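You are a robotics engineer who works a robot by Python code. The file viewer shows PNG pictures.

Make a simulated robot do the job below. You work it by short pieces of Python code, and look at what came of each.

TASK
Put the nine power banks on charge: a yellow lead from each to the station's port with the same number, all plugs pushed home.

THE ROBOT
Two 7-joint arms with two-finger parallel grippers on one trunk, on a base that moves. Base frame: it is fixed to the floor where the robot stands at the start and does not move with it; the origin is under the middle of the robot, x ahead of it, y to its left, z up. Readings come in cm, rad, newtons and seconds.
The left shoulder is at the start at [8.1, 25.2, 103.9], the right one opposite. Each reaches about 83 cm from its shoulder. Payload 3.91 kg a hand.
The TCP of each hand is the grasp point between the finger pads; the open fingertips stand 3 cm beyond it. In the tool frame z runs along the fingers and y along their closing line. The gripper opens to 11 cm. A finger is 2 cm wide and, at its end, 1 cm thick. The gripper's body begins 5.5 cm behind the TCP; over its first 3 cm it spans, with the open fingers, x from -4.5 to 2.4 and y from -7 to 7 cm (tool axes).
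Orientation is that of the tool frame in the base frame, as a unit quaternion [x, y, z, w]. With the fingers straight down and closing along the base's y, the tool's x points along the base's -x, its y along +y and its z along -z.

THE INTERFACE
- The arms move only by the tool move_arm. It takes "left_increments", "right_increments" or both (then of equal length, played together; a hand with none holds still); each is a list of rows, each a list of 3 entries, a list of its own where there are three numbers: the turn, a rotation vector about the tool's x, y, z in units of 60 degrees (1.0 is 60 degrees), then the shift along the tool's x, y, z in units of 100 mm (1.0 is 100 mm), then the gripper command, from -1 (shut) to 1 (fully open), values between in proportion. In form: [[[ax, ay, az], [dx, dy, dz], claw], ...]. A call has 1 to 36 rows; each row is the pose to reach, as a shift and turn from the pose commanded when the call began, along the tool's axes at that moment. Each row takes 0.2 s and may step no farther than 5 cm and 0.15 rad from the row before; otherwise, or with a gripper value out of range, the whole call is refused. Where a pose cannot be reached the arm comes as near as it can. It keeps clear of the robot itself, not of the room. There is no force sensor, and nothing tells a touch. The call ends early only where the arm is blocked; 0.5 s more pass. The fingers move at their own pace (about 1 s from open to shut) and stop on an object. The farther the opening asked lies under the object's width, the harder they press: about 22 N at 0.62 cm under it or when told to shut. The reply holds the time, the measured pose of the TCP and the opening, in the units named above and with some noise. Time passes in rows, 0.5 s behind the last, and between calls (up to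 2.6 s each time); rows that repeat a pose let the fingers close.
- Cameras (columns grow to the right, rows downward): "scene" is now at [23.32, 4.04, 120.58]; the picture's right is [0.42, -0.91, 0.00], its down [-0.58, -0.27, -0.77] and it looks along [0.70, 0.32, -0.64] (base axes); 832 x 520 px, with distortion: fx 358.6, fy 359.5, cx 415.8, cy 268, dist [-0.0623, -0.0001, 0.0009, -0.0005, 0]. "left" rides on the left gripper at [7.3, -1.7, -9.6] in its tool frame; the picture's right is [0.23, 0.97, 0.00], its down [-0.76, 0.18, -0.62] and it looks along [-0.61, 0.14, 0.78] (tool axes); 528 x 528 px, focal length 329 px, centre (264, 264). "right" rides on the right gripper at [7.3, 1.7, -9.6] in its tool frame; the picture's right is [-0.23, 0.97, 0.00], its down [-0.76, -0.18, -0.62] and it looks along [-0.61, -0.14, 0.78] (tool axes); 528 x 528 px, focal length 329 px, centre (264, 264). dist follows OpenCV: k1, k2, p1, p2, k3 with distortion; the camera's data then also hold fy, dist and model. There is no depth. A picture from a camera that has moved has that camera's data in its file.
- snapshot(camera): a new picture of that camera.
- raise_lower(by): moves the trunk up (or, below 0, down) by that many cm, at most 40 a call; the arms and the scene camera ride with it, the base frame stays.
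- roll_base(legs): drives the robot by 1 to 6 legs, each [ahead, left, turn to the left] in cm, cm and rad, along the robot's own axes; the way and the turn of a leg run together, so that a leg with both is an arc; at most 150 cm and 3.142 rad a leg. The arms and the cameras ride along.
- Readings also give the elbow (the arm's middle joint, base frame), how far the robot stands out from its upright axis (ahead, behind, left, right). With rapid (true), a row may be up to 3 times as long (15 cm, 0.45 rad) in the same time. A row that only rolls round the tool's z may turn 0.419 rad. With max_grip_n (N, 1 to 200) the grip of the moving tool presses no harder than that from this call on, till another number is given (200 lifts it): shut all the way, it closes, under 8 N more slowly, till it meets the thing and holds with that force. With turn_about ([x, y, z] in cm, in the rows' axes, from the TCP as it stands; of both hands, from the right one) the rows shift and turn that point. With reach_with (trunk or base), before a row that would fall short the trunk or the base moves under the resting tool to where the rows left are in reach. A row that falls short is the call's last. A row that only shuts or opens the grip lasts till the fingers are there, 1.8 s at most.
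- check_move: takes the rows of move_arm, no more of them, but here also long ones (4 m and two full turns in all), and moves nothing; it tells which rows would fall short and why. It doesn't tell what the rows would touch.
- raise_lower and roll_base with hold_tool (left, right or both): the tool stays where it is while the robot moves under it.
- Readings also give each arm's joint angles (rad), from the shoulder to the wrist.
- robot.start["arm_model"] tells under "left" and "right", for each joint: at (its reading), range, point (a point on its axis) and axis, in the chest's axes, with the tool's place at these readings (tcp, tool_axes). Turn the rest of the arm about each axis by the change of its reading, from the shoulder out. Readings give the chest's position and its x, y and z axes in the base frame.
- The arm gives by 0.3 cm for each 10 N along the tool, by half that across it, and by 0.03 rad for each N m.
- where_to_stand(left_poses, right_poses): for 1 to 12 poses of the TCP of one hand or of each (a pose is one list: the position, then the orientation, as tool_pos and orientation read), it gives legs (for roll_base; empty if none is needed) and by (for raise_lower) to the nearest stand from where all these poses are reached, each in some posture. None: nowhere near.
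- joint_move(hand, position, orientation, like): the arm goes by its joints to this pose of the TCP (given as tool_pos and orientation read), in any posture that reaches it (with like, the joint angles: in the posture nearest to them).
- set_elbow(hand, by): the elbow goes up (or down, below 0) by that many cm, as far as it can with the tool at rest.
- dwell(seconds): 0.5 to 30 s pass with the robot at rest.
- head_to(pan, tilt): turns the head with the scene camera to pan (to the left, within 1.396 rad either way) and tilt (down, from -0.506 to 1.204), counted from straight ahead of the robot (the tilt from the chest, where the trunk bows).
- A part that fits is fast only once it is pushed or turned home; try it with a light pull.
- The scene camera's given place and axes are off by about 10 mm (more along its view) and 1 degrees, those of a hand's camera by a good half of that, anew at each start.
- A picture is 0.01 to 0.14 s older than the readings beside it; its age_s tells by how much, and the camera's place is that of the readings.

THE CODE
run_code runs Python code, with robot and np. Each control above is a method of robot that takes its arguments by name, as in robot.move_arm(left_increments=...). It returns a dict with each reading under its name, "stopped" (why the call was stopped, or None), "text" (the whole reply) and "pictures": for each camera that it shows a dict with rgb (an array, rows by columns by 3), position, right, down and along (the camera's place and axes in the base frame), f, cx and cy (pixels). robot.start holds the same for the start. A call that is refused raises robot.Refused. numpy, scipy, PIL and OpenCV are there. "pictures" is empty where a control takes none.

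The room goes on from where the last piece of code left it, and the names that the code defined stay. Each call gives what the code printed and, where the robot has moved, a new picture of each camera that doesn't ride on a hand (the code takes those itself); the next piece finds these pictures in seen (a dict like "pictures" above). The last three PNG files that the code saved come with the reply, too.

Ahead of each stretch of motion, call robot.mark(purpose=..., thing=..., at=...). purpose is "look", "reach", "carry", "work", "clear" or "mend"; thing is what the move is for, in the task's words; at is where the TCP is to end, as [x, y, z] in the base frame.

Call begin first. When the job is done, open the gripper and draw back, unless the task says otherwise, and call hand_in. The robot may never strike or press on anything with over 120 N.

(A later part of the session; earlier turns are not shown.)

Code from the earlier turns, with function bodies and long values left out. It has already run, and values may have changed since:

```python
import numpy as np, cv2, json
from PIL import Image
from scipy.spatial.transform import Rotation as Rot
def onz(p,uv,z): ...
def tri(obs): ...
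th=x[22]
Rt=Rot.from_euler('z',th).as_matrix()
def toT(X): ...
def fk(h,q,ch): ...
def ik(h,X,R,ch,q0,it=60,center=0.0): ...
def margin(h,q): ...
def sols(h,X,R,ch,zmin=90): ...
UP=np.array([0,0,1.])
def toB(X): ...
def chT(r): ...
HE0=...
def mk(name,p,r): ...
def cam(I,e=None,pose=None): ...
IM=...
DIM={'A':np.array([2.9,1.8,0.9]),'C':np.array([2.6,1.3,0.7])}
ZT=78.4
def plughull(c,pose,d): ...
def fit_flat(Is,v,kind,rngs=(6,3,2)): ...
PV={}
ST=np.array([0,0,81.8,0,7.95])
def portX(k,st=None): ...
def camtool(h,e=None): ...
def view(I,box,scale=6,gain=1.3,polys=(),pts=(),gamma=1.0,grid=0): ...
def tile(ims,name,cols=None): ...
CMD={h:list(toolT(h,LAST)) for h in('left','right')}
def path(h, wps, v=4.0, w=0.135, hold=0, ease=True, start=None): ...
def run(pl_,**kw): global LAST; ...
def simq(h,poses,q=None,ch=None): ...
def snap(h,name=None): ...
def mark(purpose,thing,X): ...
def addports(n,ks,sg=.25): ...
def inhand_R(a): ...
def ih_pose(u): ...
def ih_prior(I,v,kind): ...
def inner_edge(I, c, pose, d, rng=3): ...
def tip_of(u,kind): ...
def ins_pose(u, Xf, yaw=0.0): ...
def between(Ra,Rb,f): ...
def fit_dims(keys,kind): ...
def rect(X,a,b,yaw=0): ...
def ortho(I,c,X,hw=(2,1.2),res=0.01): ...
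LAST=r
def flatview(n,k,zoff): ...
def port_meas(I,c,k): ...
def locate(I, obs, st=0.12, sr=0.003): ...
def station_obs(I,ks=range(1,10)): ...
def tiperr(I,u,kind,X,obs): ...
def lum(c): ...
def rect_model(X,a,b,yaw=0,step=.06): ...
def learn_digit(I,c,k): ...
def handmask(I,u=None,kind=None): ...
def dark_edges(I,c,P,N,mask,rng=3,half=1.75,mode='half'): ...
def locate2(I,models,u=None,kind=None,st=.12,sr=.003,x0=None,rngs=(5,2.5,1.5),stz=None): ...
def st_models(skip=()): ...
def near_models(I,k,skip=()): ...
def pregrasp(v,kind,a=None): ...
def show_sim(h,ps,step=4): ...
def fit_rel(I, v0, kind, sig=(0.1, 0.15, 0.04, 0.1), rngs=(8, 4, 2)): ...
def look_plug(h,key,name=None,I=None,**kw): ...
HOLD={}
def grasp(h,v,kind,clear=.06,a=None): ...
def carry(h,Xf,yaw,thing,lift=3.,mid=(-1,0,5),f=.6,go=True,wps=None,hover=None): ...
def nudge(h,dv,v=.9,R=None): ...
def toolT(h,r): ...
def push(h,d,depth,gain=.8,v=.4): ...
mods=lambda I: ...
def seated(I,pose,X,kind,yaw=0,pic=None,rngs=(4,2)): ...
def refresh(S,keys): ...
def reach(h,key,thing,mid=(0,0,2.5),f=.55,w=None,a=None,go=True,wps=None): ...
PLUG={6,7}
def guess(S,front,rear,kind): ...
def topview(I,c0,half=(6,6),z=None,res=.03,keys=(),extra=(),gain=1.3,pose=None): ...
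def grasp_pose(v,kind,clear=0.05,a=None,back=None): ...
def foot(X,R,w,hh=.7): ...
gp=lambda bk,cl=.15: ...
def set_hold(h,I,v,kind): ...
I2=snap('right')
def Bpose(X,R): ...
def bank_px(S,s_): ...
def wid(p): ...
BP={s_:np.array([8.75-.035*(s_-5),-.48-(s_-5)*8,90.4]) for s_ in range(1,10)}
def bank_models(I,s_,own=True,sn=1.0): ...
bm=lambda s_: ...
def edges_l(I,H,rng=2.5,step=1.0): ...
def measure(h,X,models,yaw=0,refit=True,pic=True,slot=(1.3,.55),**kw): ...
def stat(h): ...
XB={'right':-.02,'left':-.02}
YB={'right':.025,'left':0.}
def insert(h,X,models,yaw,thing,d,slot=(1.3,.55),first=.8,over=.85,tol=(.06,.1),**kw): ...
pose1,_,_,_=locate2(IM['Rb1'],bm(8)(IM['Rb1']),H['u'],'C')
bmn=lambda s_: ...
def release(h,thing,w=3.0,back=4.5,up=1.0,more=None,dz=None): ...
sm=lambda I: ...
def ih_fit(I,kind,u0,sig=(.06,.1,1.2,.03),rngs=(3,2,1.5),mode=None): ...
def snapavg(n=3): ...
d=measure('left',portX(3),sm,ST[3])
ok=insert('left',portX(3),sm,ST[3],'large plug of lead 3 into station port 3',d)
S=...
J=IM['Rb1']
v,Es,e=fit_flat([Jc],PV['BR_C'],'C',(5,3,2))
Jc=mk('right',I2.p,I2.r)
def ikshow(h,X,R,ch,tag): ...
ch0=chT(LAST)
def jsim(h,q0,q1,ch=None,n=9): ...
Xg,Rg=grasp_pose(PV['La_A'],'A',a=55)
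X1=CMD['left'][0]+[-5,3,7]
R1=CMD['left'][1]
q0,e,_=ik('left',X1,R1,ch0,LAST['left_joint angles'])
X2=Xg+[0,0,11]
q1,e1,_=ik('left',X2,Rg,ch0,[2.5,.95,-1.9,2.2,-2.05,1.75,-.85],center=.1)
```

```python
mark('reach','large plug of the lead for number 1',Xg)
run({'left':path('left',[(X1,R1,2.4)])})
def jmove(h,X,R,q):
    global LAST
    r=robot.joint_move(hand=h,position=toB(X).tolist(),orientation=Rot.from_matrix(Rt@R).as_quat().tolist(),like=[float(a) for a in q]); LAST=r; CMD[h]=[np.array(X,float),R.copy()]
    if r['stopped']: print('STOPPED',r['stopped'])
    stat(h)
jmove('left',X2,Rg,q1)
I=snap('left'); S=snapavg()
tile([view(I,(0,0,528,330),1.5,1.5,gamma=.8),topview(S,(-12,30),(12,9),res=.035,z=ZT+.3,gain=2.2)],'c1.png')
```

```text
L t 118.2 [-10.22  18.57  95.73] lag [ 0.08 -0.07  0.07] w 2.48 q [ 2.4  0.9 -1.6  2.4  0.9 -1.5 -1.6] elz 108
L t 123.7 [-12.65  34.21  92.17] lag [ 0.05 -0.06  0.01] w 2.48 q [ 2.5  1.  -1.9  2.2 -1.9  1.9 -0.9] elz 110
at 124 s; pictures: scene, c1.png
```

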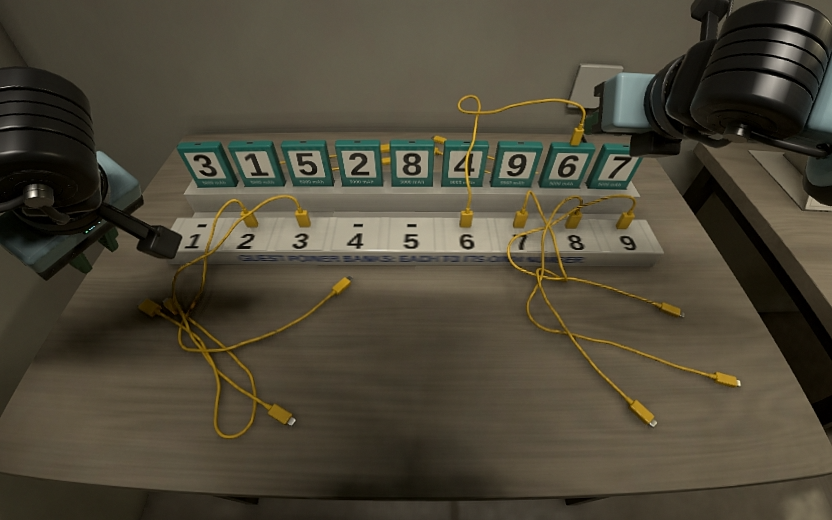

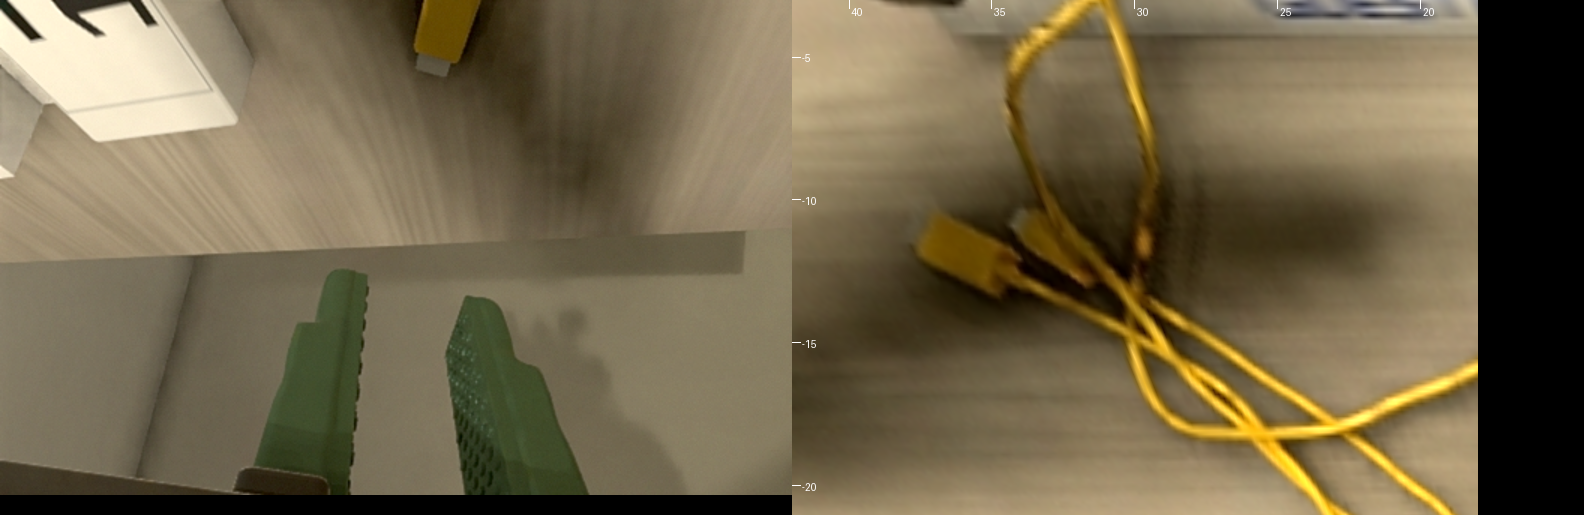

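```python
refresh(S,['La_A'])
Xs,Rg=grasp_pose(PV['La_A'],'A',.1,55,back=1.1)
run({'left':path('left',[(Xs+[0,0,2.6],Rg,2.4)],v=3)})
I,v=look_plug('left','La_A',sig=(.12,.15,.06,.08)); PV['La_A']=v[:3]
Xg,Rg=grasp_pose(v,'A',.06,55,back=2.1)
tile([topview(I,(-11.5,34.5),(5,4),res=.02,keys=['La_A'],extra=foot(Xg,Rg,2.2,.7),z=ZT+.7,gain=2)],'c2.png')
```

```text
La_A [-11.4    37.016   1.126] -> [-11.499  36.985   1.322] 0.53 16
L t 125.1 [-12.04  35.04  83.72] lag [-0.04 -0.01 -0.09] w 2.48 q [ 2.3  0.9 -1.9  2.1 -2.   1.8 -0.7] elz 106
La_A prior [-11.499  36.985   1.322] hand [-11.408  36.975   1.118  -0.062] med 0.06 35
at 125 s; pictures: scene, c1.png, c2.png
```

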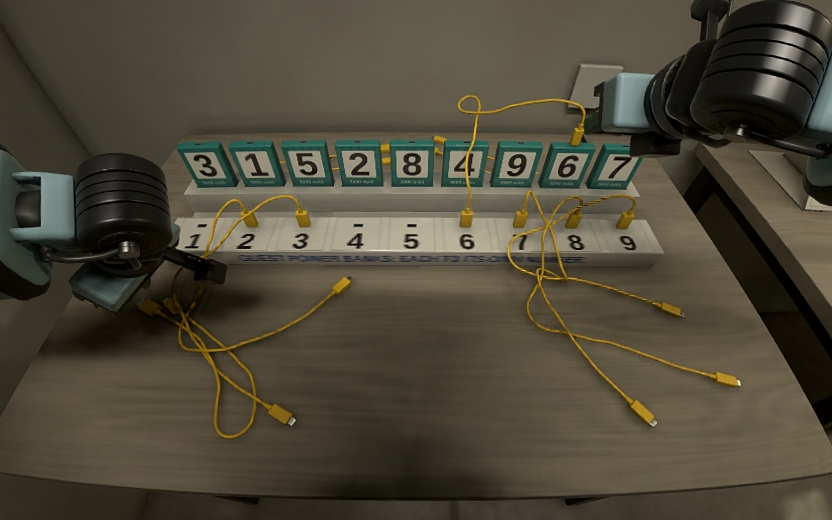

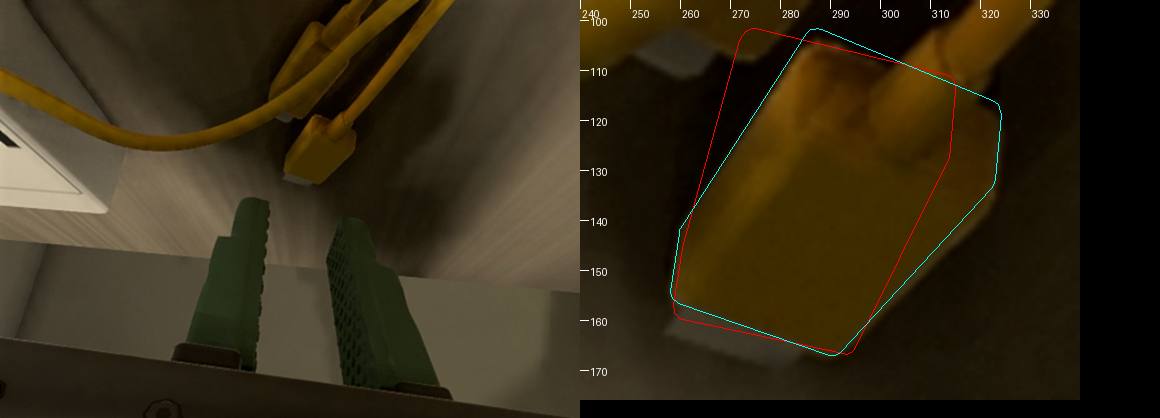

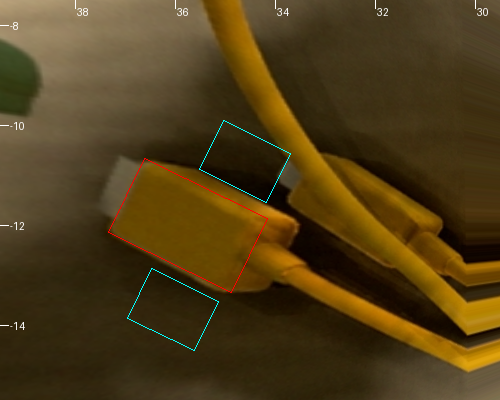

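```python
v[3]=-.02; gp=lambda bk,cl: grasp_pose(v,'A',cl+v[3],55,back=bk)[0]
ps=path('left',[(gp(1.3,1.0),Rg,2.3),(gp(1.5,.15),Rg,2.3),(gp(2.1,.06),Rg,2.3)],v=1.2)
run({'left':ps+[(ps[-1][0],Rg,0.)]}); I=snap('left'); set_hold('left',I,v,'A')
tile([view(I,(120,40,440,300),2.5,2.2,gamma=.8,polys=[(plughull(camtool('left'),ih_pose(HOLD['left']['u']),DIM['A']),'cyan')])],'c1.png')
ps=carry('left',portX(1),ST[3],'',mid=(0,1.5,5),f=.55,go=False)
for p_ in ps[::3]: print((p_[0]+p_[1]@tip_of(HOLD['left']['u'],'A')).round(1),(p_[0]+p_[1]@[7.3,-1.75,-9.6]).round(1))
```

```text
L t 127.0 [-12.82  34.37  81.26] lag [-0.1   0.1   0.11] w 1.61 q [ 2.3  1.  -2.   2.2 -2.1  1.7 -0.8] elz 105
in hand [ 3.183 -2.545 54.852  0.   ] lateral -0.13
rows 22 max err 0.0 min margin 0.26 max dq 0.16 end q [ 1.71  1.18 -1.24  2.15 -2.61  1.07  1.16] el [-38.  55.  98.] wr [-17.  32.  98.] | every row is in reach
[-11.   37.7  79.7] [-16.1  23.2  86.2]
[-10.8  37.4  83.1] [-13.9  23.6  92.1]
[-9.4 37.  84.2] [-11.   25.   95.9]
[-7.3 36.4 84.7] [-8.3 27.1 98.6]
[-5.3 35.7 84.6] [ -6.7  29.6 100.2]
[-3.1 34.4 84.3] [ -5.8  31.6 100.6]
[-0.8 32.7 83.6] [-5.5 32.9 99.7]
[ 0.9 31.5 82.9] [-5.5 33.3 98.3]
at 127 s; pictures: scene, c1.png
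```

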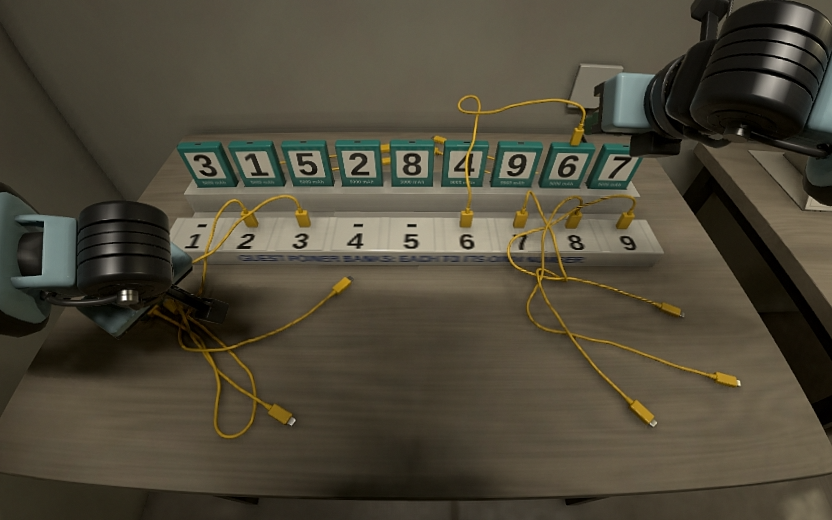

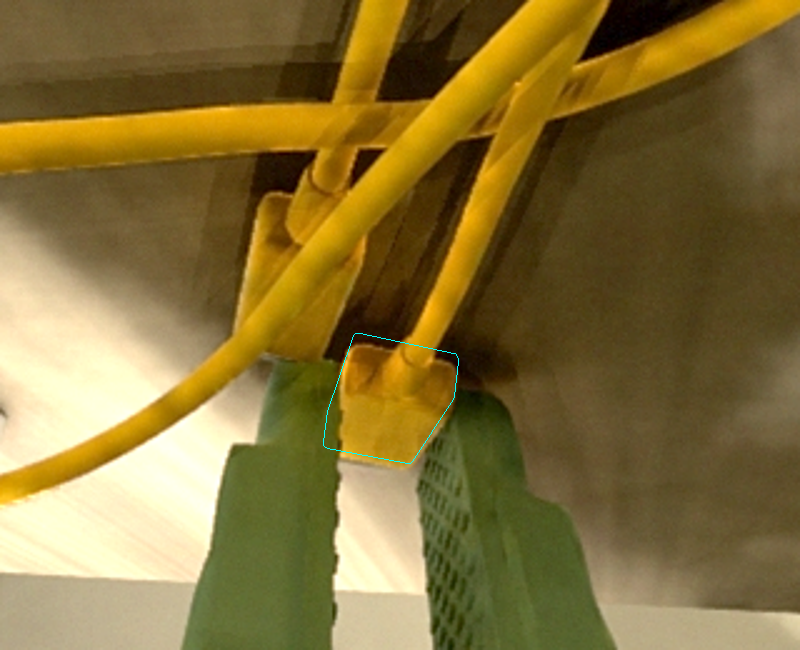

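```python
mark('carry','large plug of lead 1 to station port 1',ins_pose(HOLD['left']['u'],portX(1),ST[3])[0]); run({'left':ps})
I=snap('left'); H=HOLD['left']
for m in'cl':
    u,E,e=ih_fit(I,'A',H['u'],sig=(.15,.2,4,.03),rngs=(5,3,2,1.5),mode=m); print(m,u,e,len(E))
    if m=='c': uc=u
H['u']=uc; H['u0']=uc.copy()
d=measure('left',portX(1),sm,ST[3])
```

```text
L t 131.8 [-1.94 31.58 86.87] lag [-0.06  0.03  0.08] w 1.61 q [ 2.   1.2 -1.6  2.2 -2.6  1.   1.3] elz 101
c [ 3.224 -2.479 52.359  0.015] 0.3992660020781551 99
l [ 3.175 -2.442 53.027 -0.005] 0.20039803785707164 96
  TIP-PORT [ 0.036 -0.043  1.594] axis [ 0.046 -0.001] yaw 0.002 | du [ 0.   -0.    0.03  0.  ] e0.37 n100 | corr [ 0.01 -0.05  0.06] 0.15 [24, 10, 56]
at 132 s; pictures: scene, c1.png
```

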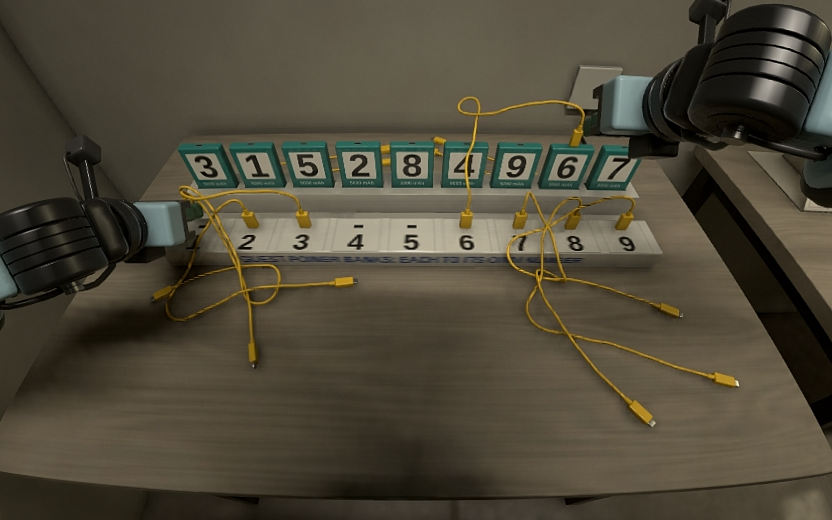

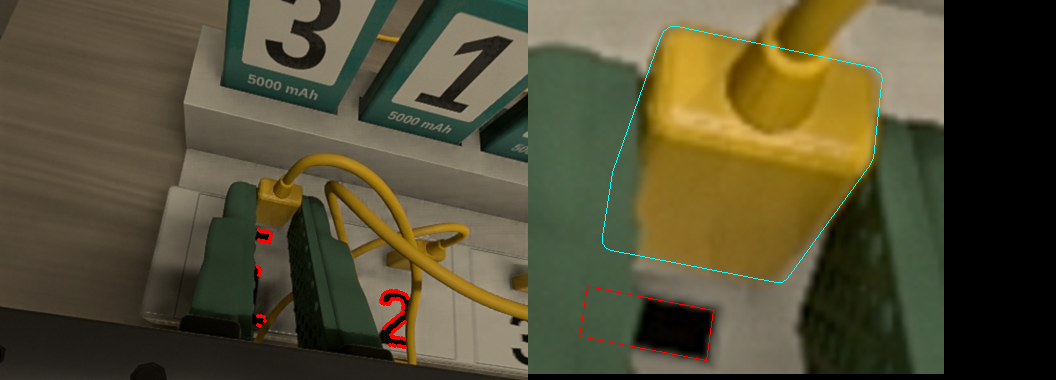

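```python
def lower(h,X,d,yaw,hgt=.22,g=1.0,minang=.015):
    H=HOLD[h]; kind=H['kind']; b=np.array([XB[h],YB[h],0]); Xc,Rc=CMD[h]; ax=H['pose'][1]@ih_pose(H['u'])[1][:,0]
    rv=np.cross(ax,-UP)*g
    if np.linalg.norm(rv)<minang: rv*=0
    Rn=Rot.from_rotvec(rv).as_matrix()@Rc; t=tip_of(H['u'],kind)
    Xn=Xc+Rc@t-Rn@t-(d-b)*[1,.85,1]+[0,0,hgt]
    return run({h:path(h,[(Xn,Rn,None)],v=.9)})
lower('left',portX(1),d,ST[3]); d=measure('left',portX(1),sm,ST[3]); tile([Image.open('c1.png')],'c2.png')
ok=insert('left',portX(1),sm,ST[3],'large plug of lead 1 into station port 1',d)
```

```text
L t 132.6 [-1.77 31.64 85.62] lag [-0.02  0.07  0.09] w 1.61 q [ 2.   1.2 -1.6  2.1 -2.6  1.   1.3] elz 101
  TIP-PORT [-0.033  0.011  0.166] axis [-0.003 -0.002] yaw 0.002 | du [-0.01  0.01  0.1   0.01] e0.30 n92 | corr [-0.03 -0.05 -0.01] 0.19 [15, 30, 47]
L t 133.6 [-1.83 31.46 84.96] lag [-0.09 -0.09  0.39] w 1.61 q [ 2.   1.2 -1.6  2.1 -2.6  1.   1.3] elz 101
  TIP-PORT [-0.025 -0.063 -0.353] axis [ 0.006 -0.001] yaw 0.001 | du [-0.    0.02  0.33  0.01] e0.49 n83 | corr [0.01 0.05 0.11] 0.24 [0, 30, 51]
L t 134.6 [-1.72 31.46 84.55] lag [ 0.02 -0.08  0.93] w 1.61 q [ 2.   1.2 -1.6  2.1 -2.7  1.   1.3] elz 101
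  TIP-PORT [ 0.002 -0.074 -0.846] axis [ 0.016 -0.003] yaw 0.0 | du [-0.03  0.02  0.31  0.01] e0.20 n81 | corr [-0.12  0.05  0.  ] 0.23 [0, 30, 51]
lag 0.93
L t 135.8 [-1.65 31.51 84.57] lag [ 0.09 -0.04 -0.08] w 1.61 q [ 2.   1.2 -1.6  2.1 -2.6  1.   1.3] elz 101
  TIP-PORT [-0.023 -0.063 -0.847] axis [-0.008 -0.003] yaw 0.001 | du [0.   0.01 0.39 0.01] e0.19 n80 | corr [-0.11  0.01  0.04] 0.2 [0, 29, 54]
HOME -0.846 -0.847
at 136 s; pictures: scene, c2.png, c1.png
```

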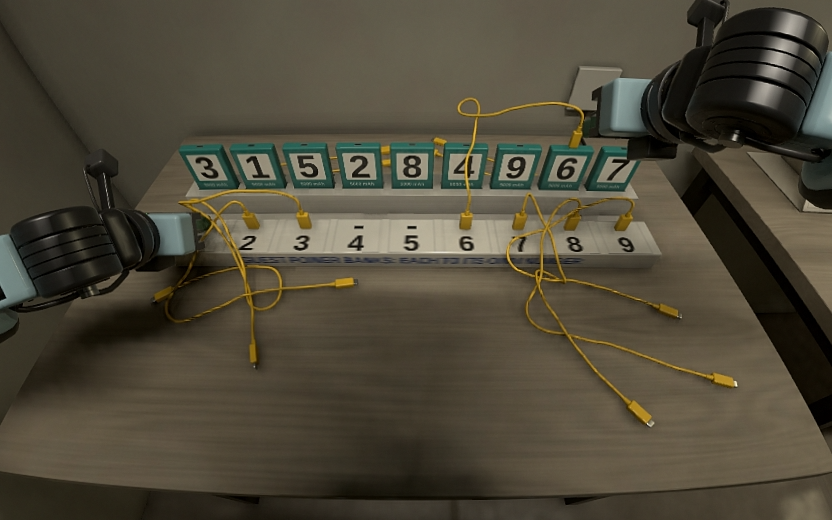

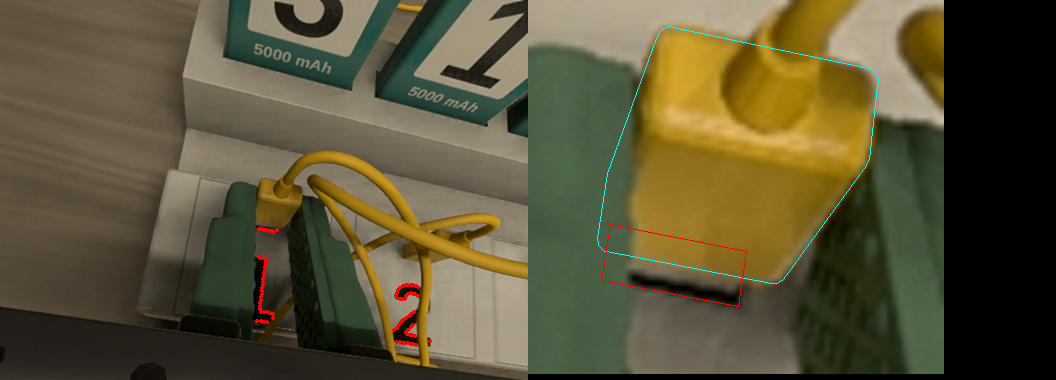

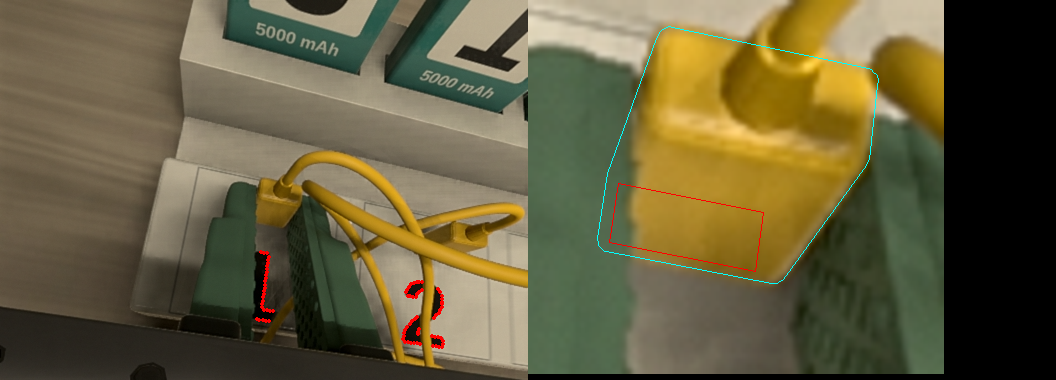

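```python
X,R=CMD['left']; release('left','large plug in port 1',back=5.5,up=.3); PLUG.add(1)
I=snap('left'); S=snapavg(); IM['S5']=S
pose,x_,res,cnt=locate2(I,sm(I)); x_,im=seated(I,pose,portX(1),'A',ST[3]); print(x_)
tile([view(I,(0,40,528,380),1.3,1.5),im,view(S,(140,170,380,380),2.2,1.5)],'c1.png')
```

```text
L t 137.4 [-6.17 31.54 88.35] lag [-0.08 -0.02  0.03] w 2.98 q [ 2.   1.3 -1.5  2.3 -2.5  1.1  1.3] elz 102
[ 0.081 -0.065 -0.083]
at 137 s; pictures: scene
```

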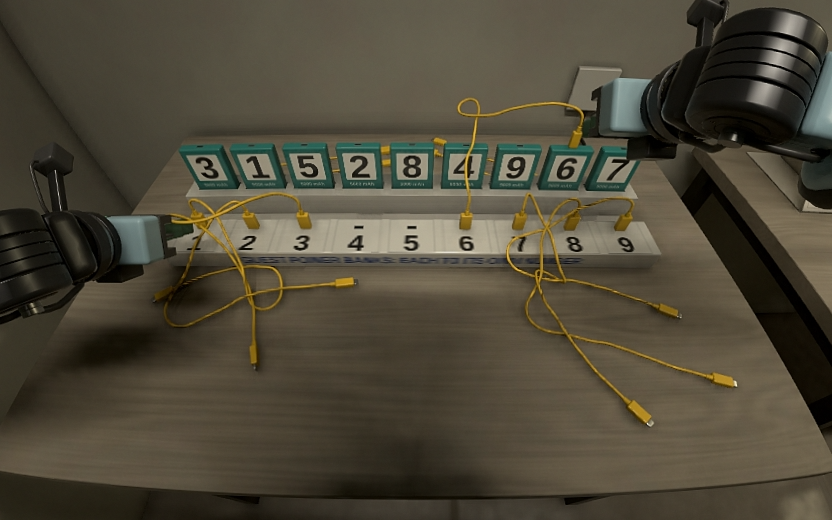

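```python
tile([view(I,(60,60,480,360),1.6,1.5),view(S,(140,170,330,380),2.6,1.5)],'c1.png')
```

```text
at 137 s; pictures: c1.png
```

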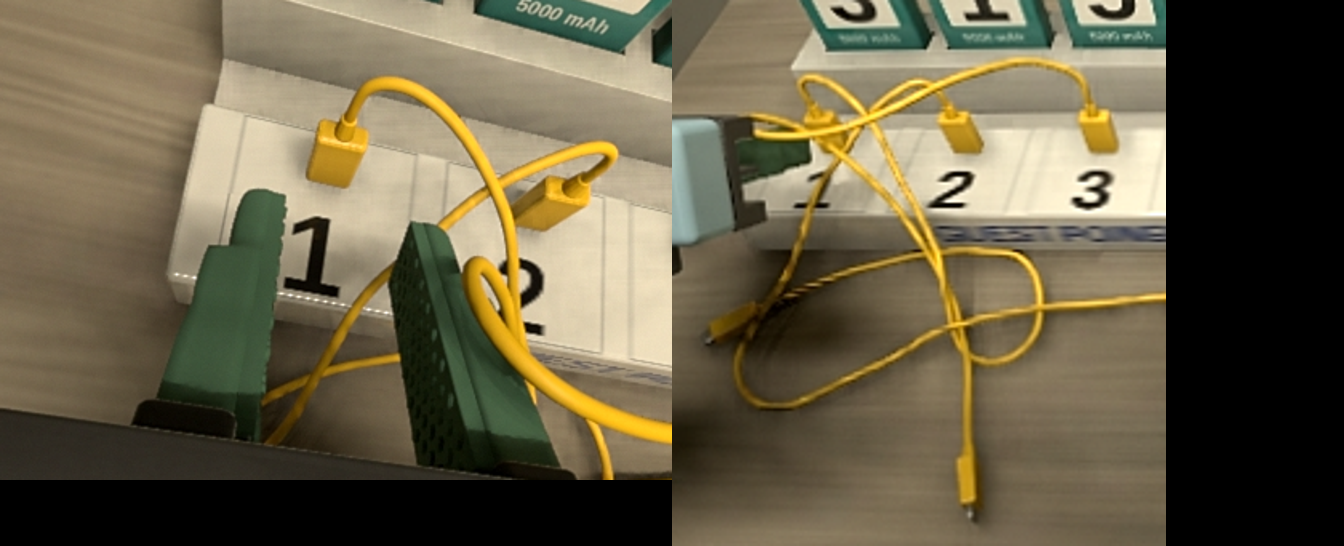

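```python
X,R=CMD['left']; mark('clear','large plug in port 1',X+[-4,5,2.5])
run({'left':path('left',[(X+[-2,3,.3],R,None),(X+[-4,5,2.5],R,None)],v=2.8)})
I=snap('left'); S=snapavg()
tile([view(I,(60,20,528,360),1.4,1.5),view(S,(110,170,330,380),2.3,1.5)],'c1.png')
```

```text
L t 138.8 [-10.1   36.52  90.79] lag [-0.01 -0.05 -0.03] w 2.98 q [ 2.   1.5 -1.5  2.4 -2.4  1.   1.1] elz 104
at 139 s; pictures: scene, c1.png
```

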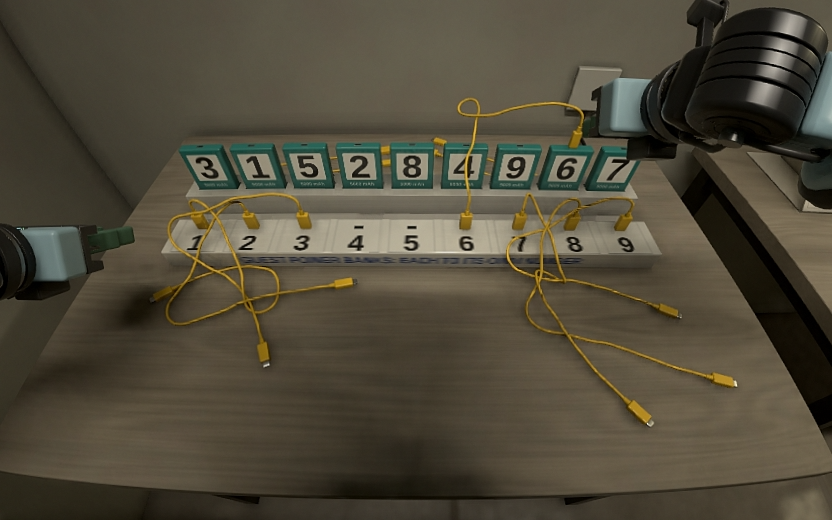

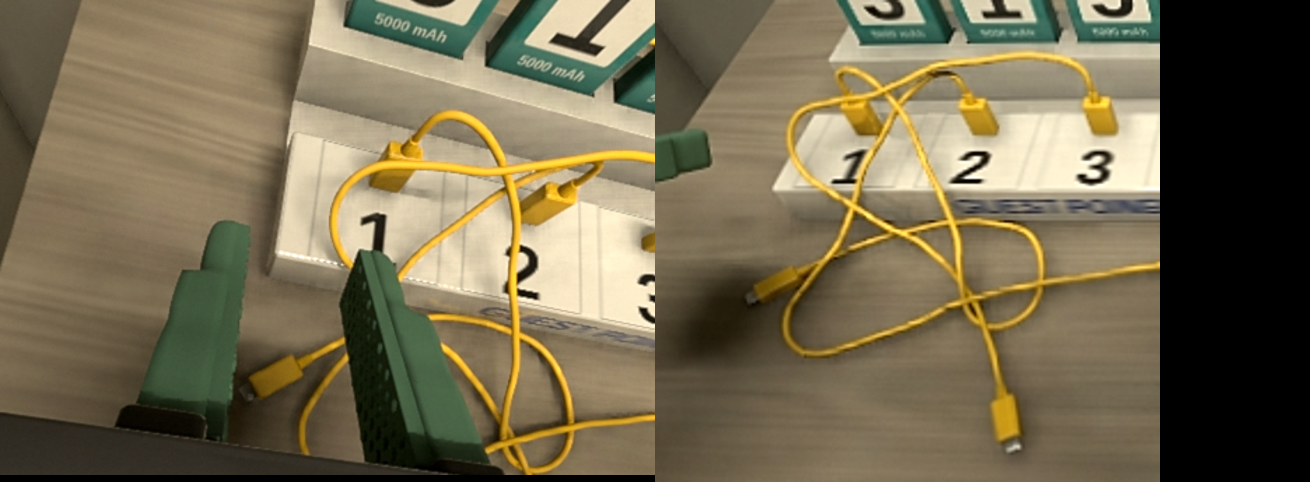

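```python
IM['S6']=S
mark('reach','rear yellow lead for number 4, small plug',[27,-7,81])
def resync():
    for h in('left','right'): CMD[h]=list(toolT(h,LAST)); stat(h)
    print('chest',chT(LAST)[0].round(1),np.degrees(np.arctan2(chT(LAST)[1][0,2],chT(LAST)[1][2,2])).round(1),'base',toT(np.r_[LAST['robot x, y, heading'][:2],0]).round(1),LAST['robot x, y, heading'][2]-th,LAST['trunk travel left (down, up)'],LAST['stands out'],LAST['stopped'])
old={h:[a.copy() for a in CMD[h]] for h in CMD}
LAST=robot.raise_lower(by=12); resync()
S=snapavg(); print(toT(S.p['position']))
tile([view(S,(240,130,600,240),4,1.4,grid=20)],'c1.png')
```

```text
L t 141.8 [-10.22  36.51 102.62] lag [0. 0. 0.] w 2.98 q [ 1.2  1.4 -0.8  2.3 -2.4  1.1  1. ] elz 112
R t 141.8 [  0.99 -24.47 110.33] lag [0. 0. 0.] w 2.77 q [ 1.7  0.8 -1.   1.9 -2.4  1.5  0.9] elz 111
chest [-56.1  -0.2 116.7] 24.6 base [-60.2  -0.3   0. ] -0.0017074917536823442 [-42.0, 9.4] [64.1, 28.2, 65.0, 55.2] None
[-41.141  -0.245 131.57 ]
at 142 s; pictures: scene, c1.png
```

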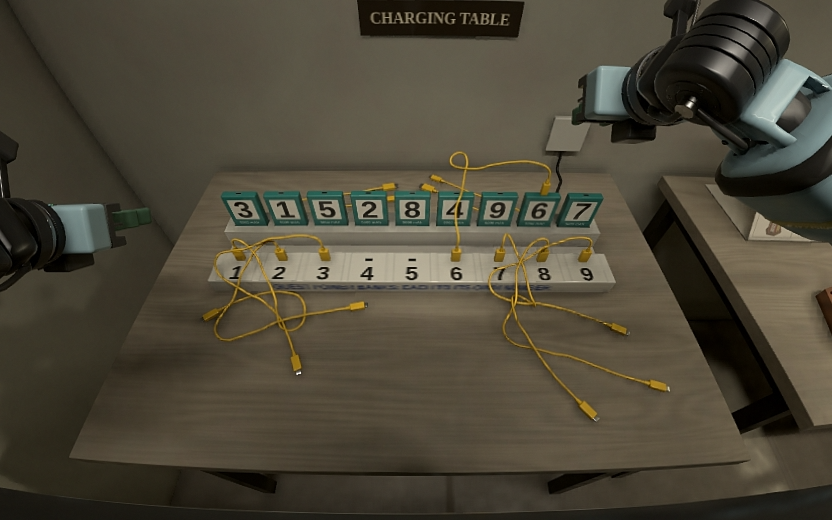

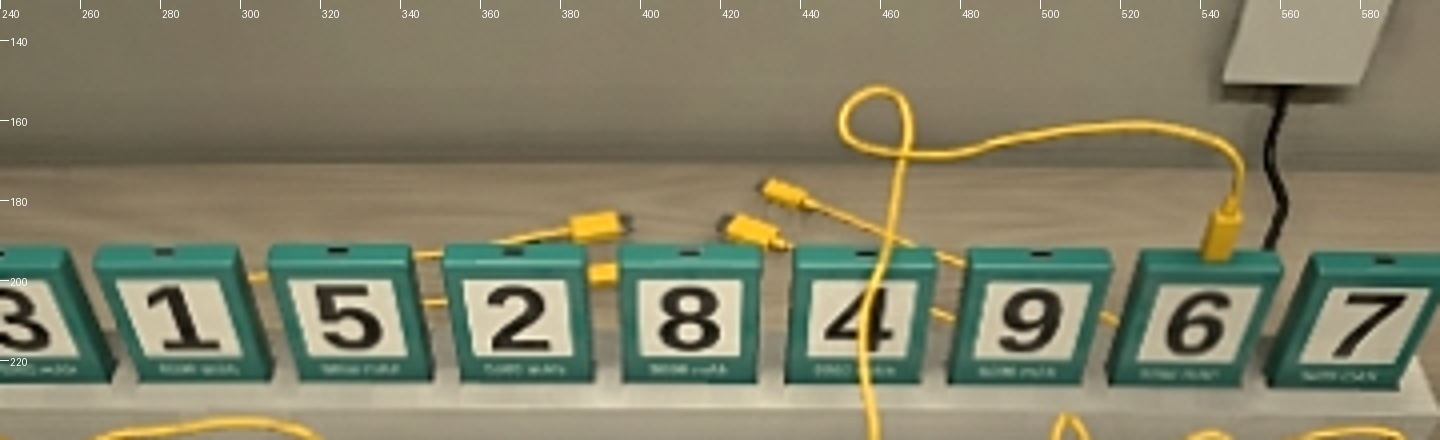

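```python
IM['S7']=S; c6,c7=cam(IM['S6']),cam(S)
print('curl top',tri([(c6,(470,99)),(c7,(459,152))])[0],'cross',tri([(c6,(477,114)),(c7,(466,168))])[0],'arch',tri([(c6,(545,104)),(c7,(523,161))])[0])
PV['BR_A']=np.array([25.7,-2.6,1.05]);PV['BL_A']=np.array([25.6,3.3,-1.4]); refresh(S,['BR_A','BR_C','BL_A'])
def segd(P,A,B): t=np.clip((P-A)@(B-A)/((B-A)@(B-A)),0,1); return np.linalg.norm(A+t*(B-A)-P)
def swivel(h,X,R,ch,q0):
    # all postures along the elbow's circle, in this wrist branch
    q,e,_=ik(h,X,R,ch,q0,center=.3); out=[]
    if e>3e-3: return out
    for sg in(1,-1):
        qq=q.copy(); prev=None
        for _ in range(40):
            T,RR,pts,axs=fk(h,qq,ch); J=np.r_[np.cross(axs,T-pts).T/30,axs.T]; nv=np.linalg.svd(J)[2][-1]
            nv*=sg*np.sign(nv[2]) if prev is None else np.sign(nv@prev); prev=nv
            out.append((qq.copy(),pts)); q2,e,_=ik(h,X,R,ch,qq+.12*nv,it=8)
            if e>2e-3 or margin(h,q2)<.03: break
            qq=q2
    return out
chn=chT(LAST); C6=BP[8]+[0,0,3.5]
for dx,dy in((20,0),(20,5),(22,5)):
    ch=(chn[0]+[dx,dy,0],chn[1]); print(dx,dy)
    for k in('BR_C','BR_A'):
        X,R=grasp_pose(PV[k],k[-1],a=56); o=swivel('right',X,R,ch,[1.6,.2,-1.6,.8,-1.3,.8,2.4]); o=[a for a in o if margin('right',a[0])>.15]
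        o.sort(key=lambda a:a[1][3][2])
        for q,pts in o[len(o)//2::max(1,len(o)//6)]: print('  ',k,q.round(2),'el',pts[3].round(0),'wr',pts[5].round(0),'C6 dist',round(segd(C6,pts[3],pts[5]),1),'bank',round(min(segd(np.array([9,y,90.3]),pts[3],pts[5]) for y in range(-35,0,2)),1))
```

```text
curl top [18.33  -9.558 92.672] cross [ 12.668 -10.142  93.141] arch [ 12.7   -20.067  94.83 ]
BR_A [25.7  -2.6   1.05] -> [25.366 -2.73   1.292] 0.48 21
BR_C [29.123 -4.851  1.048] -> [29.121 -4.982  1.113] 0.29 18
BL_A [25.6  3.3 -1.4] -> [25.726  3.859 -1.277] 0.29 21
20 0
   BR_C [ 1.6   0.25 -1.35  0.82 -1.56  0.9   2.43] el [ -4. -31. 104.] wr [ 23. -17.  97.] C6 dist 6.5 bank 9.8
   BR_C [ 1.72  0.26 -1.67  0.82 -1.25  0.78  2.4 ] el [ -3. -31. 106.] wr [ 23. -17.  97.] C6 dist 8.0 bank 11.1
   BR_C [ 1.86  0.22 -2.04  0.82 -0.84  0.65  2.29] el [ -2. -30. 110.] wr [ 23. -17.  97.] C6 dist 9.6 bank 12.4
   BR_C [ 1.96  0.15 -2.35  0.82 -0.39  0.57  2.1 ] el [ -1. -28. 112.] wr [ 23. -17.  97.] C6 dist 10.8 bank 13.2
   BR_A [ 1.57  0.28 -1.33  0.94 -1.55  0.97  2.33] el [ -4. -32. 103.] wr [ 22. -16.  97.] C6 dist 6.1 bank 9.3
   BR_A [ 1.71  0.29 -1.65  0.94 -1.25  0.82  2.3 ] el [ -3. -32. 106.] wr [ 22. -16.  97.] C6 dist 7.7 bank 10.7
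   BR_A [ 1.86  0.25 -2.02  0.94 -0.85  0.68  2.18] el [ -2. -31. 110.] wr [ 22. -16.  97.] C6 dist 9.5 bank 12.0
   BR_A [ 1.98  0.17 -2.32  0.94 -0.41  0.59  1.98] el [ -1. -29. 113.] wr [ 22. -16.  97.] C6 dist 10.8 bank 12.7
20 5
   BR_C [ 1.58  0.35 -1.32  0.87 -1.52  0.93  2.36] el [ -5. -29. 103.] wr [ 23. -17.  97.] C6 dist 6.6 bank 9.7
   BR_C [ 1.71  0.36 -1.65  0.87 -1.23  0.8   2.33] el [ -3. -29. 107.] wr [ 23. -17.  97.] C6 dist 8.0 bank 11.1
   BR_C [ 1.86  0.32 -2.02  0.87 -0.82  0.67  2.21] el [ -2. -28. 110.] wr [ 23. -17.  97.] C6 dist 9.7 bank 12.4
   BR_C [ 1.97  0.25 -2.34  0.87 -0.38  0.59  2.01] el [ -2. -27. 113.] wr [ 23. -17.  97.] C6 dist 11.0 bank 13.2
   BR_A [ 1.55  0.38 -1.31  0.99 -1.51  0.99  2.26] el [ -5. -30. 103.] wr [ 22. -16.  97.] C6 dist 6.3 bank 9.2
   BR_A [ 1.7   0.4  -1.63  0.99 -1.23  0.85  2.23] el [ -4. -30. 106.] wr [ 22. -16.  97.] C6 dist 7.8 bank 10.6
   BR_A [ 1.87  0.36 -2.    0.99 -0.84  0.7   2.1 ] el [ -3. -29. 110.] wr [ 22. -16.  97.] C6 dist 9.6 bank 11.9
   BR_A [ 1.99  0.28 -2.32  0.99 -0.4   0.61  1.9 ] el [ -2. -27. 113.] wr [ 22. -16.  97.] C6 dist 11.1 bank 12.7
22 5
   BR_C [ 1.58  0.43 -1.37  1.03 -1.54  0.89  2.46] el [ -3. -32. 104.] wr [ 23. -17.  97.] C6 dist 6.5 bank 9.9
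   BR_C [ 1.73  0.43 -1.7   1.03 -1.27  0.74  2.43] el [ -2. -32. 107.] wr [ 23. -17.  97.] C6 dist 8.3 bank 11.5
   BR_C [ 1.9   0.38 -2.06  1.03 -0.87  0.59  2.3 ] el [ -1. -30. 111.] wr [ 23. -17.  97.] C6 dist 10.2 bank 12.9
   BR_C [ 2.01  0.3  -2.35  1.03 -0.43  0.5   2.07] el [  0. -28. 114.] wr [ 23. -17.  97.] C6 dist 11.6 bank 13.8
   BR_A [ 1.51  0.44 -1.26  1.13 -1.6   1.    2.35] el [ -4. -32. 102.] wr [ 22. -16.  97.] C6 dist 5.6 bank 8.9
   BR_A [ 1.67  0.46 -1.59  1.13 -1.34  0.84  2.33] el [ -3. -32. 106.] wr [ 22. -16.  97.] C6 dist 7.5 bank 10.6
   BR_A [ 1.86  0.42 -1.97  1.13 -0.97  0.66  2.22] el [ -1. -32. 110.] wr [ 22. -16.  97.] C6 dist 9.6 bank 12.1
   BR_A [ 2.    0.34 -2.28  1.13 -0.54  0.55  2.01] el [ -0. -29. 114.] wr [ 22. -16.  97.] C6 dist 11.2 bank 13.0
at 142 s; pictures: none, as the robot has not moved
```

```python
c0=cam(IM['S0'])
print(tri([(c0,(294,61)),(c7,(360,36))]),tri([(c0,(432,53.5)),(c7,(521,38))]))
print(tri([(c0,(472,153.5)),(c7,(545.7,150.5))]),tri([(c0,(501.5,150.5)),(c7,(580,151))]))
print(onz(c7,(400,171),78.1))
tile([view(IM['S0'],(455,110,520,170),8,1.5,grid=10),view(S,(535,105,600,165),8,1.5,grid=10),view(IM['Rb1'],(0,0,528,200),1.2,1.5)],'c1.png')
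```

```text
(array([ 33.789,   9.449, 107.976]), [array([-0.2, -0.1]), array([0.2, 0.1])]) (array([ 34.164, -21.   , 107.943]), [array([1.4, 0.3]), array([-1.5, -0.5])])
(array([ 32.369, -32.128,  84.105]), [array([0.3, 0. ]), array([-0.3, -0.1])]) (array([ 32.073, -40.472,  84.335]), [array([-0.1, -0. ]), array([0.1, 0. ])])
[31.952  2.67  78.1  ]
at 142 s; pictures: c1.png
```

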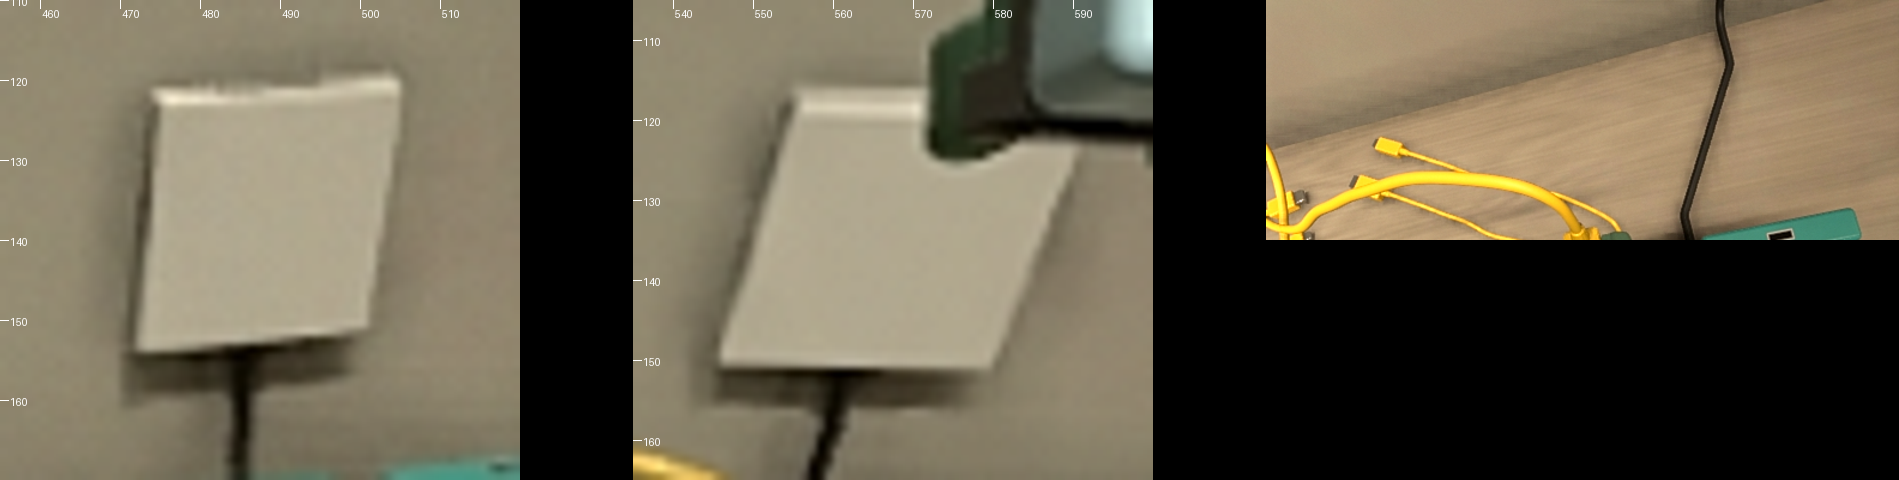

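```python
LAST=robot.roll_base(legs=[[20,0,0]]); resync()
S=snapavg(); IM['S8']=S
PV['BR_A']=np.array([25.6,-2.7,1.05]); refresh(S,['BR_A','BR_C','BL_A'])
tile([topview(S,(22,0),(34,11),res=.04,z=ZT+.4,gain=1.5,keys=['BR_A','BR_C','BL_A','BL_C'])],'c1.png')
def hand_pts(T,R,w=3):
    P=[[x,y,z] for x in(-2.4,2.4) for y in(-5.6,5.6) for z in(-5.5,-9.5)]+[[-4.6,y,z] for y in(-2.2,2.2) for z in(-5.5,-9.5)]+[[x,y,3] for x in(-1,1) for y in(-w/2-1.1,w/2+1.1)]+[[x,y,z] for x in(6.3,10) for y in(-3.8,3.8) for z in(-8.5,-12.5)]
    return T+np.array(P)@R.T
ch=chT(LAST); vv=np.r_[PV['BR_C'][:2],.95]; Xg,Rg=grasp_pose(vv,'C',a=54); X2=Xg+[-1.5,-1,12]
o=swivel('right',X2,Rg,ch,[1.9,.2,-1.8,.8,-1.1,.8,2.3]); o.sort(key=lambda a:a[1][3][2])
for q,pts in o[len(o)//2::3]: print(q.round(2),pts[3].round(0),pts[5].round(0))
```

```text
L t 143.9 [ 10.17  36.36 102.93] lag [0. 0. 0.] w 2.98 q [ 1.2  1.4 -0.8  2.3 -2.4  1.1  1. ] elz 112
R t 143.9 [ 21.26 -24.75 110.41] lag [0. 0. 0.] w 2.77 q [ 1.7  0.8 -1.   1.9 -2.4  1.5  0.9] elz 111
chest [-35.9  -0.3 116.9] 24.6 base [-39.9  -0.6   0. ] -0.0007074917536823433 [-42.0, 9.4] [64.0, 28.2, 65.0, 55.2] None
BR_A [25.6  -2.7   1.05] -> [25.552 -2.872  1.035] 0.31 27
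BR_C [29.121 -4.982  1.113] -> [29.137 -5.134  1.01 ] 0.27 23
BL_A [25.726  3.859 -1.277] -> [25.675  3.807 -1.296] 0.37 26
[ 2.22  0.36 -2.21  1.29 -0.96  0.5   2.8 ] [ -3. -35. 121.] [ 19. -18. 109.]
[ 2.29  0.3  -2.37  1.29 -0.7   0.42  2.65] [ -3. -33. 123.] [ 19. -18. 109.]
[ 2.35  0.24 -2.49  1.29 -0.43  0.38  2.47] [ -3. -32. 125.] [ 19. -18. 109.]
at 144 s; pictures: scene, c1.png
```

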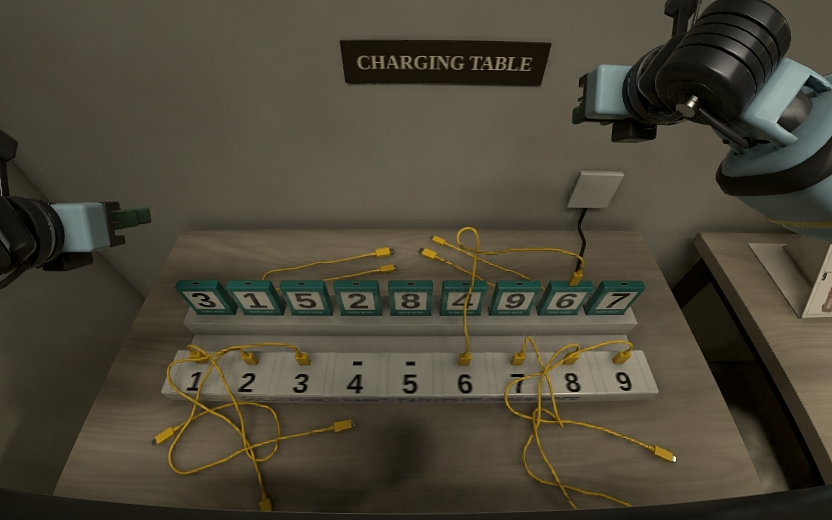

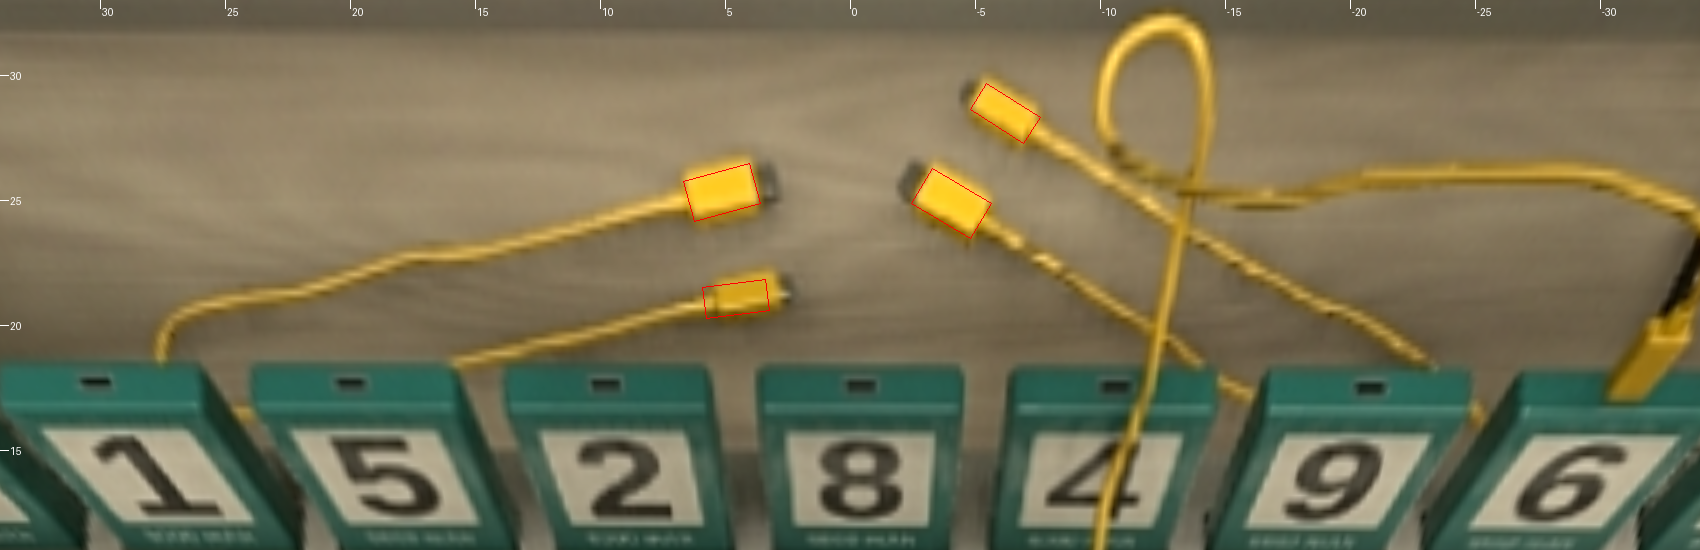

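```python
PV['BL_C']=np.array([21.4,3.3,-1.35]); refresh(S,['BL_C'])
CAB=np.array([(12.7,-10.1,93.1),(15,-8.2,93),(17.5,-8.5,92.8),(18.3,-9.5,92.7),(17.5,-11,92.7),(15,-11.3,92.8),(12.5,-13,93.3),(12.6,-16,94),(12.7,-20,94.8),(10.5,-23.5,96)])
def hand_clear(T,R,pts,P,w=3):
    L=(P-T)@R; 
    def box(c,hf): return np.linalg.norm(np.maximum(np.abs(L-c)-hf,0),axis=1)
    d=np.minimum.reduce([box([0,0,-8],[2.5,5.6,2.5]),box([-3.4,0,-7.5],[1.2,2.2,2]),box([0,0,-1.3],[1,w/2+1.5,4.3]),box([8.2,0,-10.6],[2,3.4,2]),box([5,0,-12],[3,2.5,1]),
        np.array([segd(p,T-10.5*R[:,2],T-15*R[:,2])-4.3 for p in P]),np.linalg.norm(P-pts[5],axis=1)-6,np.array([segd(p,pts[3],pts[5]+.25*(pts[3]-pts[5]))-6.3 for p in P])])
    return d
vv=np.r_[PV['BR_C'][:2],.95]; Xg,Rg=grasp_pose(vv,'C',a=54); X2=Xg+[-.5,0,14]
q1,e,_=ik('right',X2,Rg,ch,[2.3,.3,-2.35,1.25,-.7,.42,2.62]); q0=np.array(LAST['right_joint angles']); print(q1,e)
for t in np.linspace(0,1,9):
    T,R,pts,_=fk('right',q0*(1-t)+q1*t,ch); hp=hand_pts(T,R); print(round(t,2),T.round(0),'max x',hp[:,0].max().round(1),'min z',hp[:,2].min().round(1),'cable',hand_clear(T,R,pts,CAB).min().round(1))
q=q1
for dz in(11,8,5,2.5,0):
    q,e,pts=ik('right',Xg+[0,0,dz],Rg,ch,q); print(dz,q.round(2),'max x',hand_pts(Xg,Rg)[:,0].max().round(1),'cable',hand_clear(Xg+[0,0,dz],Rg,pts,CAB).round(1),'C6',round(segd(C6,pts[3],pts[5]),1))
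```

```text
BL_C [21.4   3.3  -1.35] -> [21.433  2.928 -1.38 ] 0.4 25
[ 2.306  0.27  -2.344  1.24  -0.677  0.477  2.645] 4.810223043889252e-06
0.0 [ 21. -25. 111.] max x 24.1 min z 107.9 cable 15.0
0.12 [ 21. -19. 106.] max x 23.6 min z 102.5 cable 11.6
0.25 [ 20. -14. 102.] max x 25.0 min z 98.2 cable 7.0
0.38 [ 19. -10.  99.] max x 25.9 min z 95.0 cable 2.1
0.5 [18. -7. 97.] max x 25.9 min z 92.6 cable 0.1
0.62 [18. -6. 95.] max x 25.2 min z 91.0 cable 1.4
0.75 [20. -5. 94.] max x 24.9 min z 90.3 cable 2.0
0.88 [23. -6. 94.] max x 27.4 min z 90.6 cable 3.1
1.0 [27. -8. 95.] max x 30.7 min z 92.1 cable 4.4
11 [ 2.23  0.26 -2.33  1.18 -0.68  0.46  2.61] max x 31.2 cable [7.2 5.3 3.3 3.  4.1 4.9 5.6 3.9 3.7 7.3] C6 18.8
8 [ 2.17  0.25 -2.33  1.15 -0.69  0.43  2.59] max x 31.2 cable [6.2 4.4 2.  1.2 2.4 4.4 5.6 3.8 3.6 7.2] C6 16.4
5 [ 2.1   0.23 -2.32  1.1  -0.69  0.41  2.55] max x 31.2 cable [5.5 4.1 1.9 0.7 0.8 3.2 5.6 4.7 4.7 4.8] C6 14.0
2.5 [ 2.03  0.22 -2.31  1.05 -0.7   0.4   2.52] max x 31.2 cable [6.  4.4 2.1 1.1 1.9 3.8 4.8 3.7 2.4 2.8] C6 12.0
0 [ 1.97  0.21 -2.29  0.99 -0.7   0.39  2.48] max x 31.2 cable [5.  4.9 3.4 2.1 1.6 2.8 3.7 2.  0.1 0.8] C6 10.0
at 144 s; pictures: none, as the robot has not moved
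```

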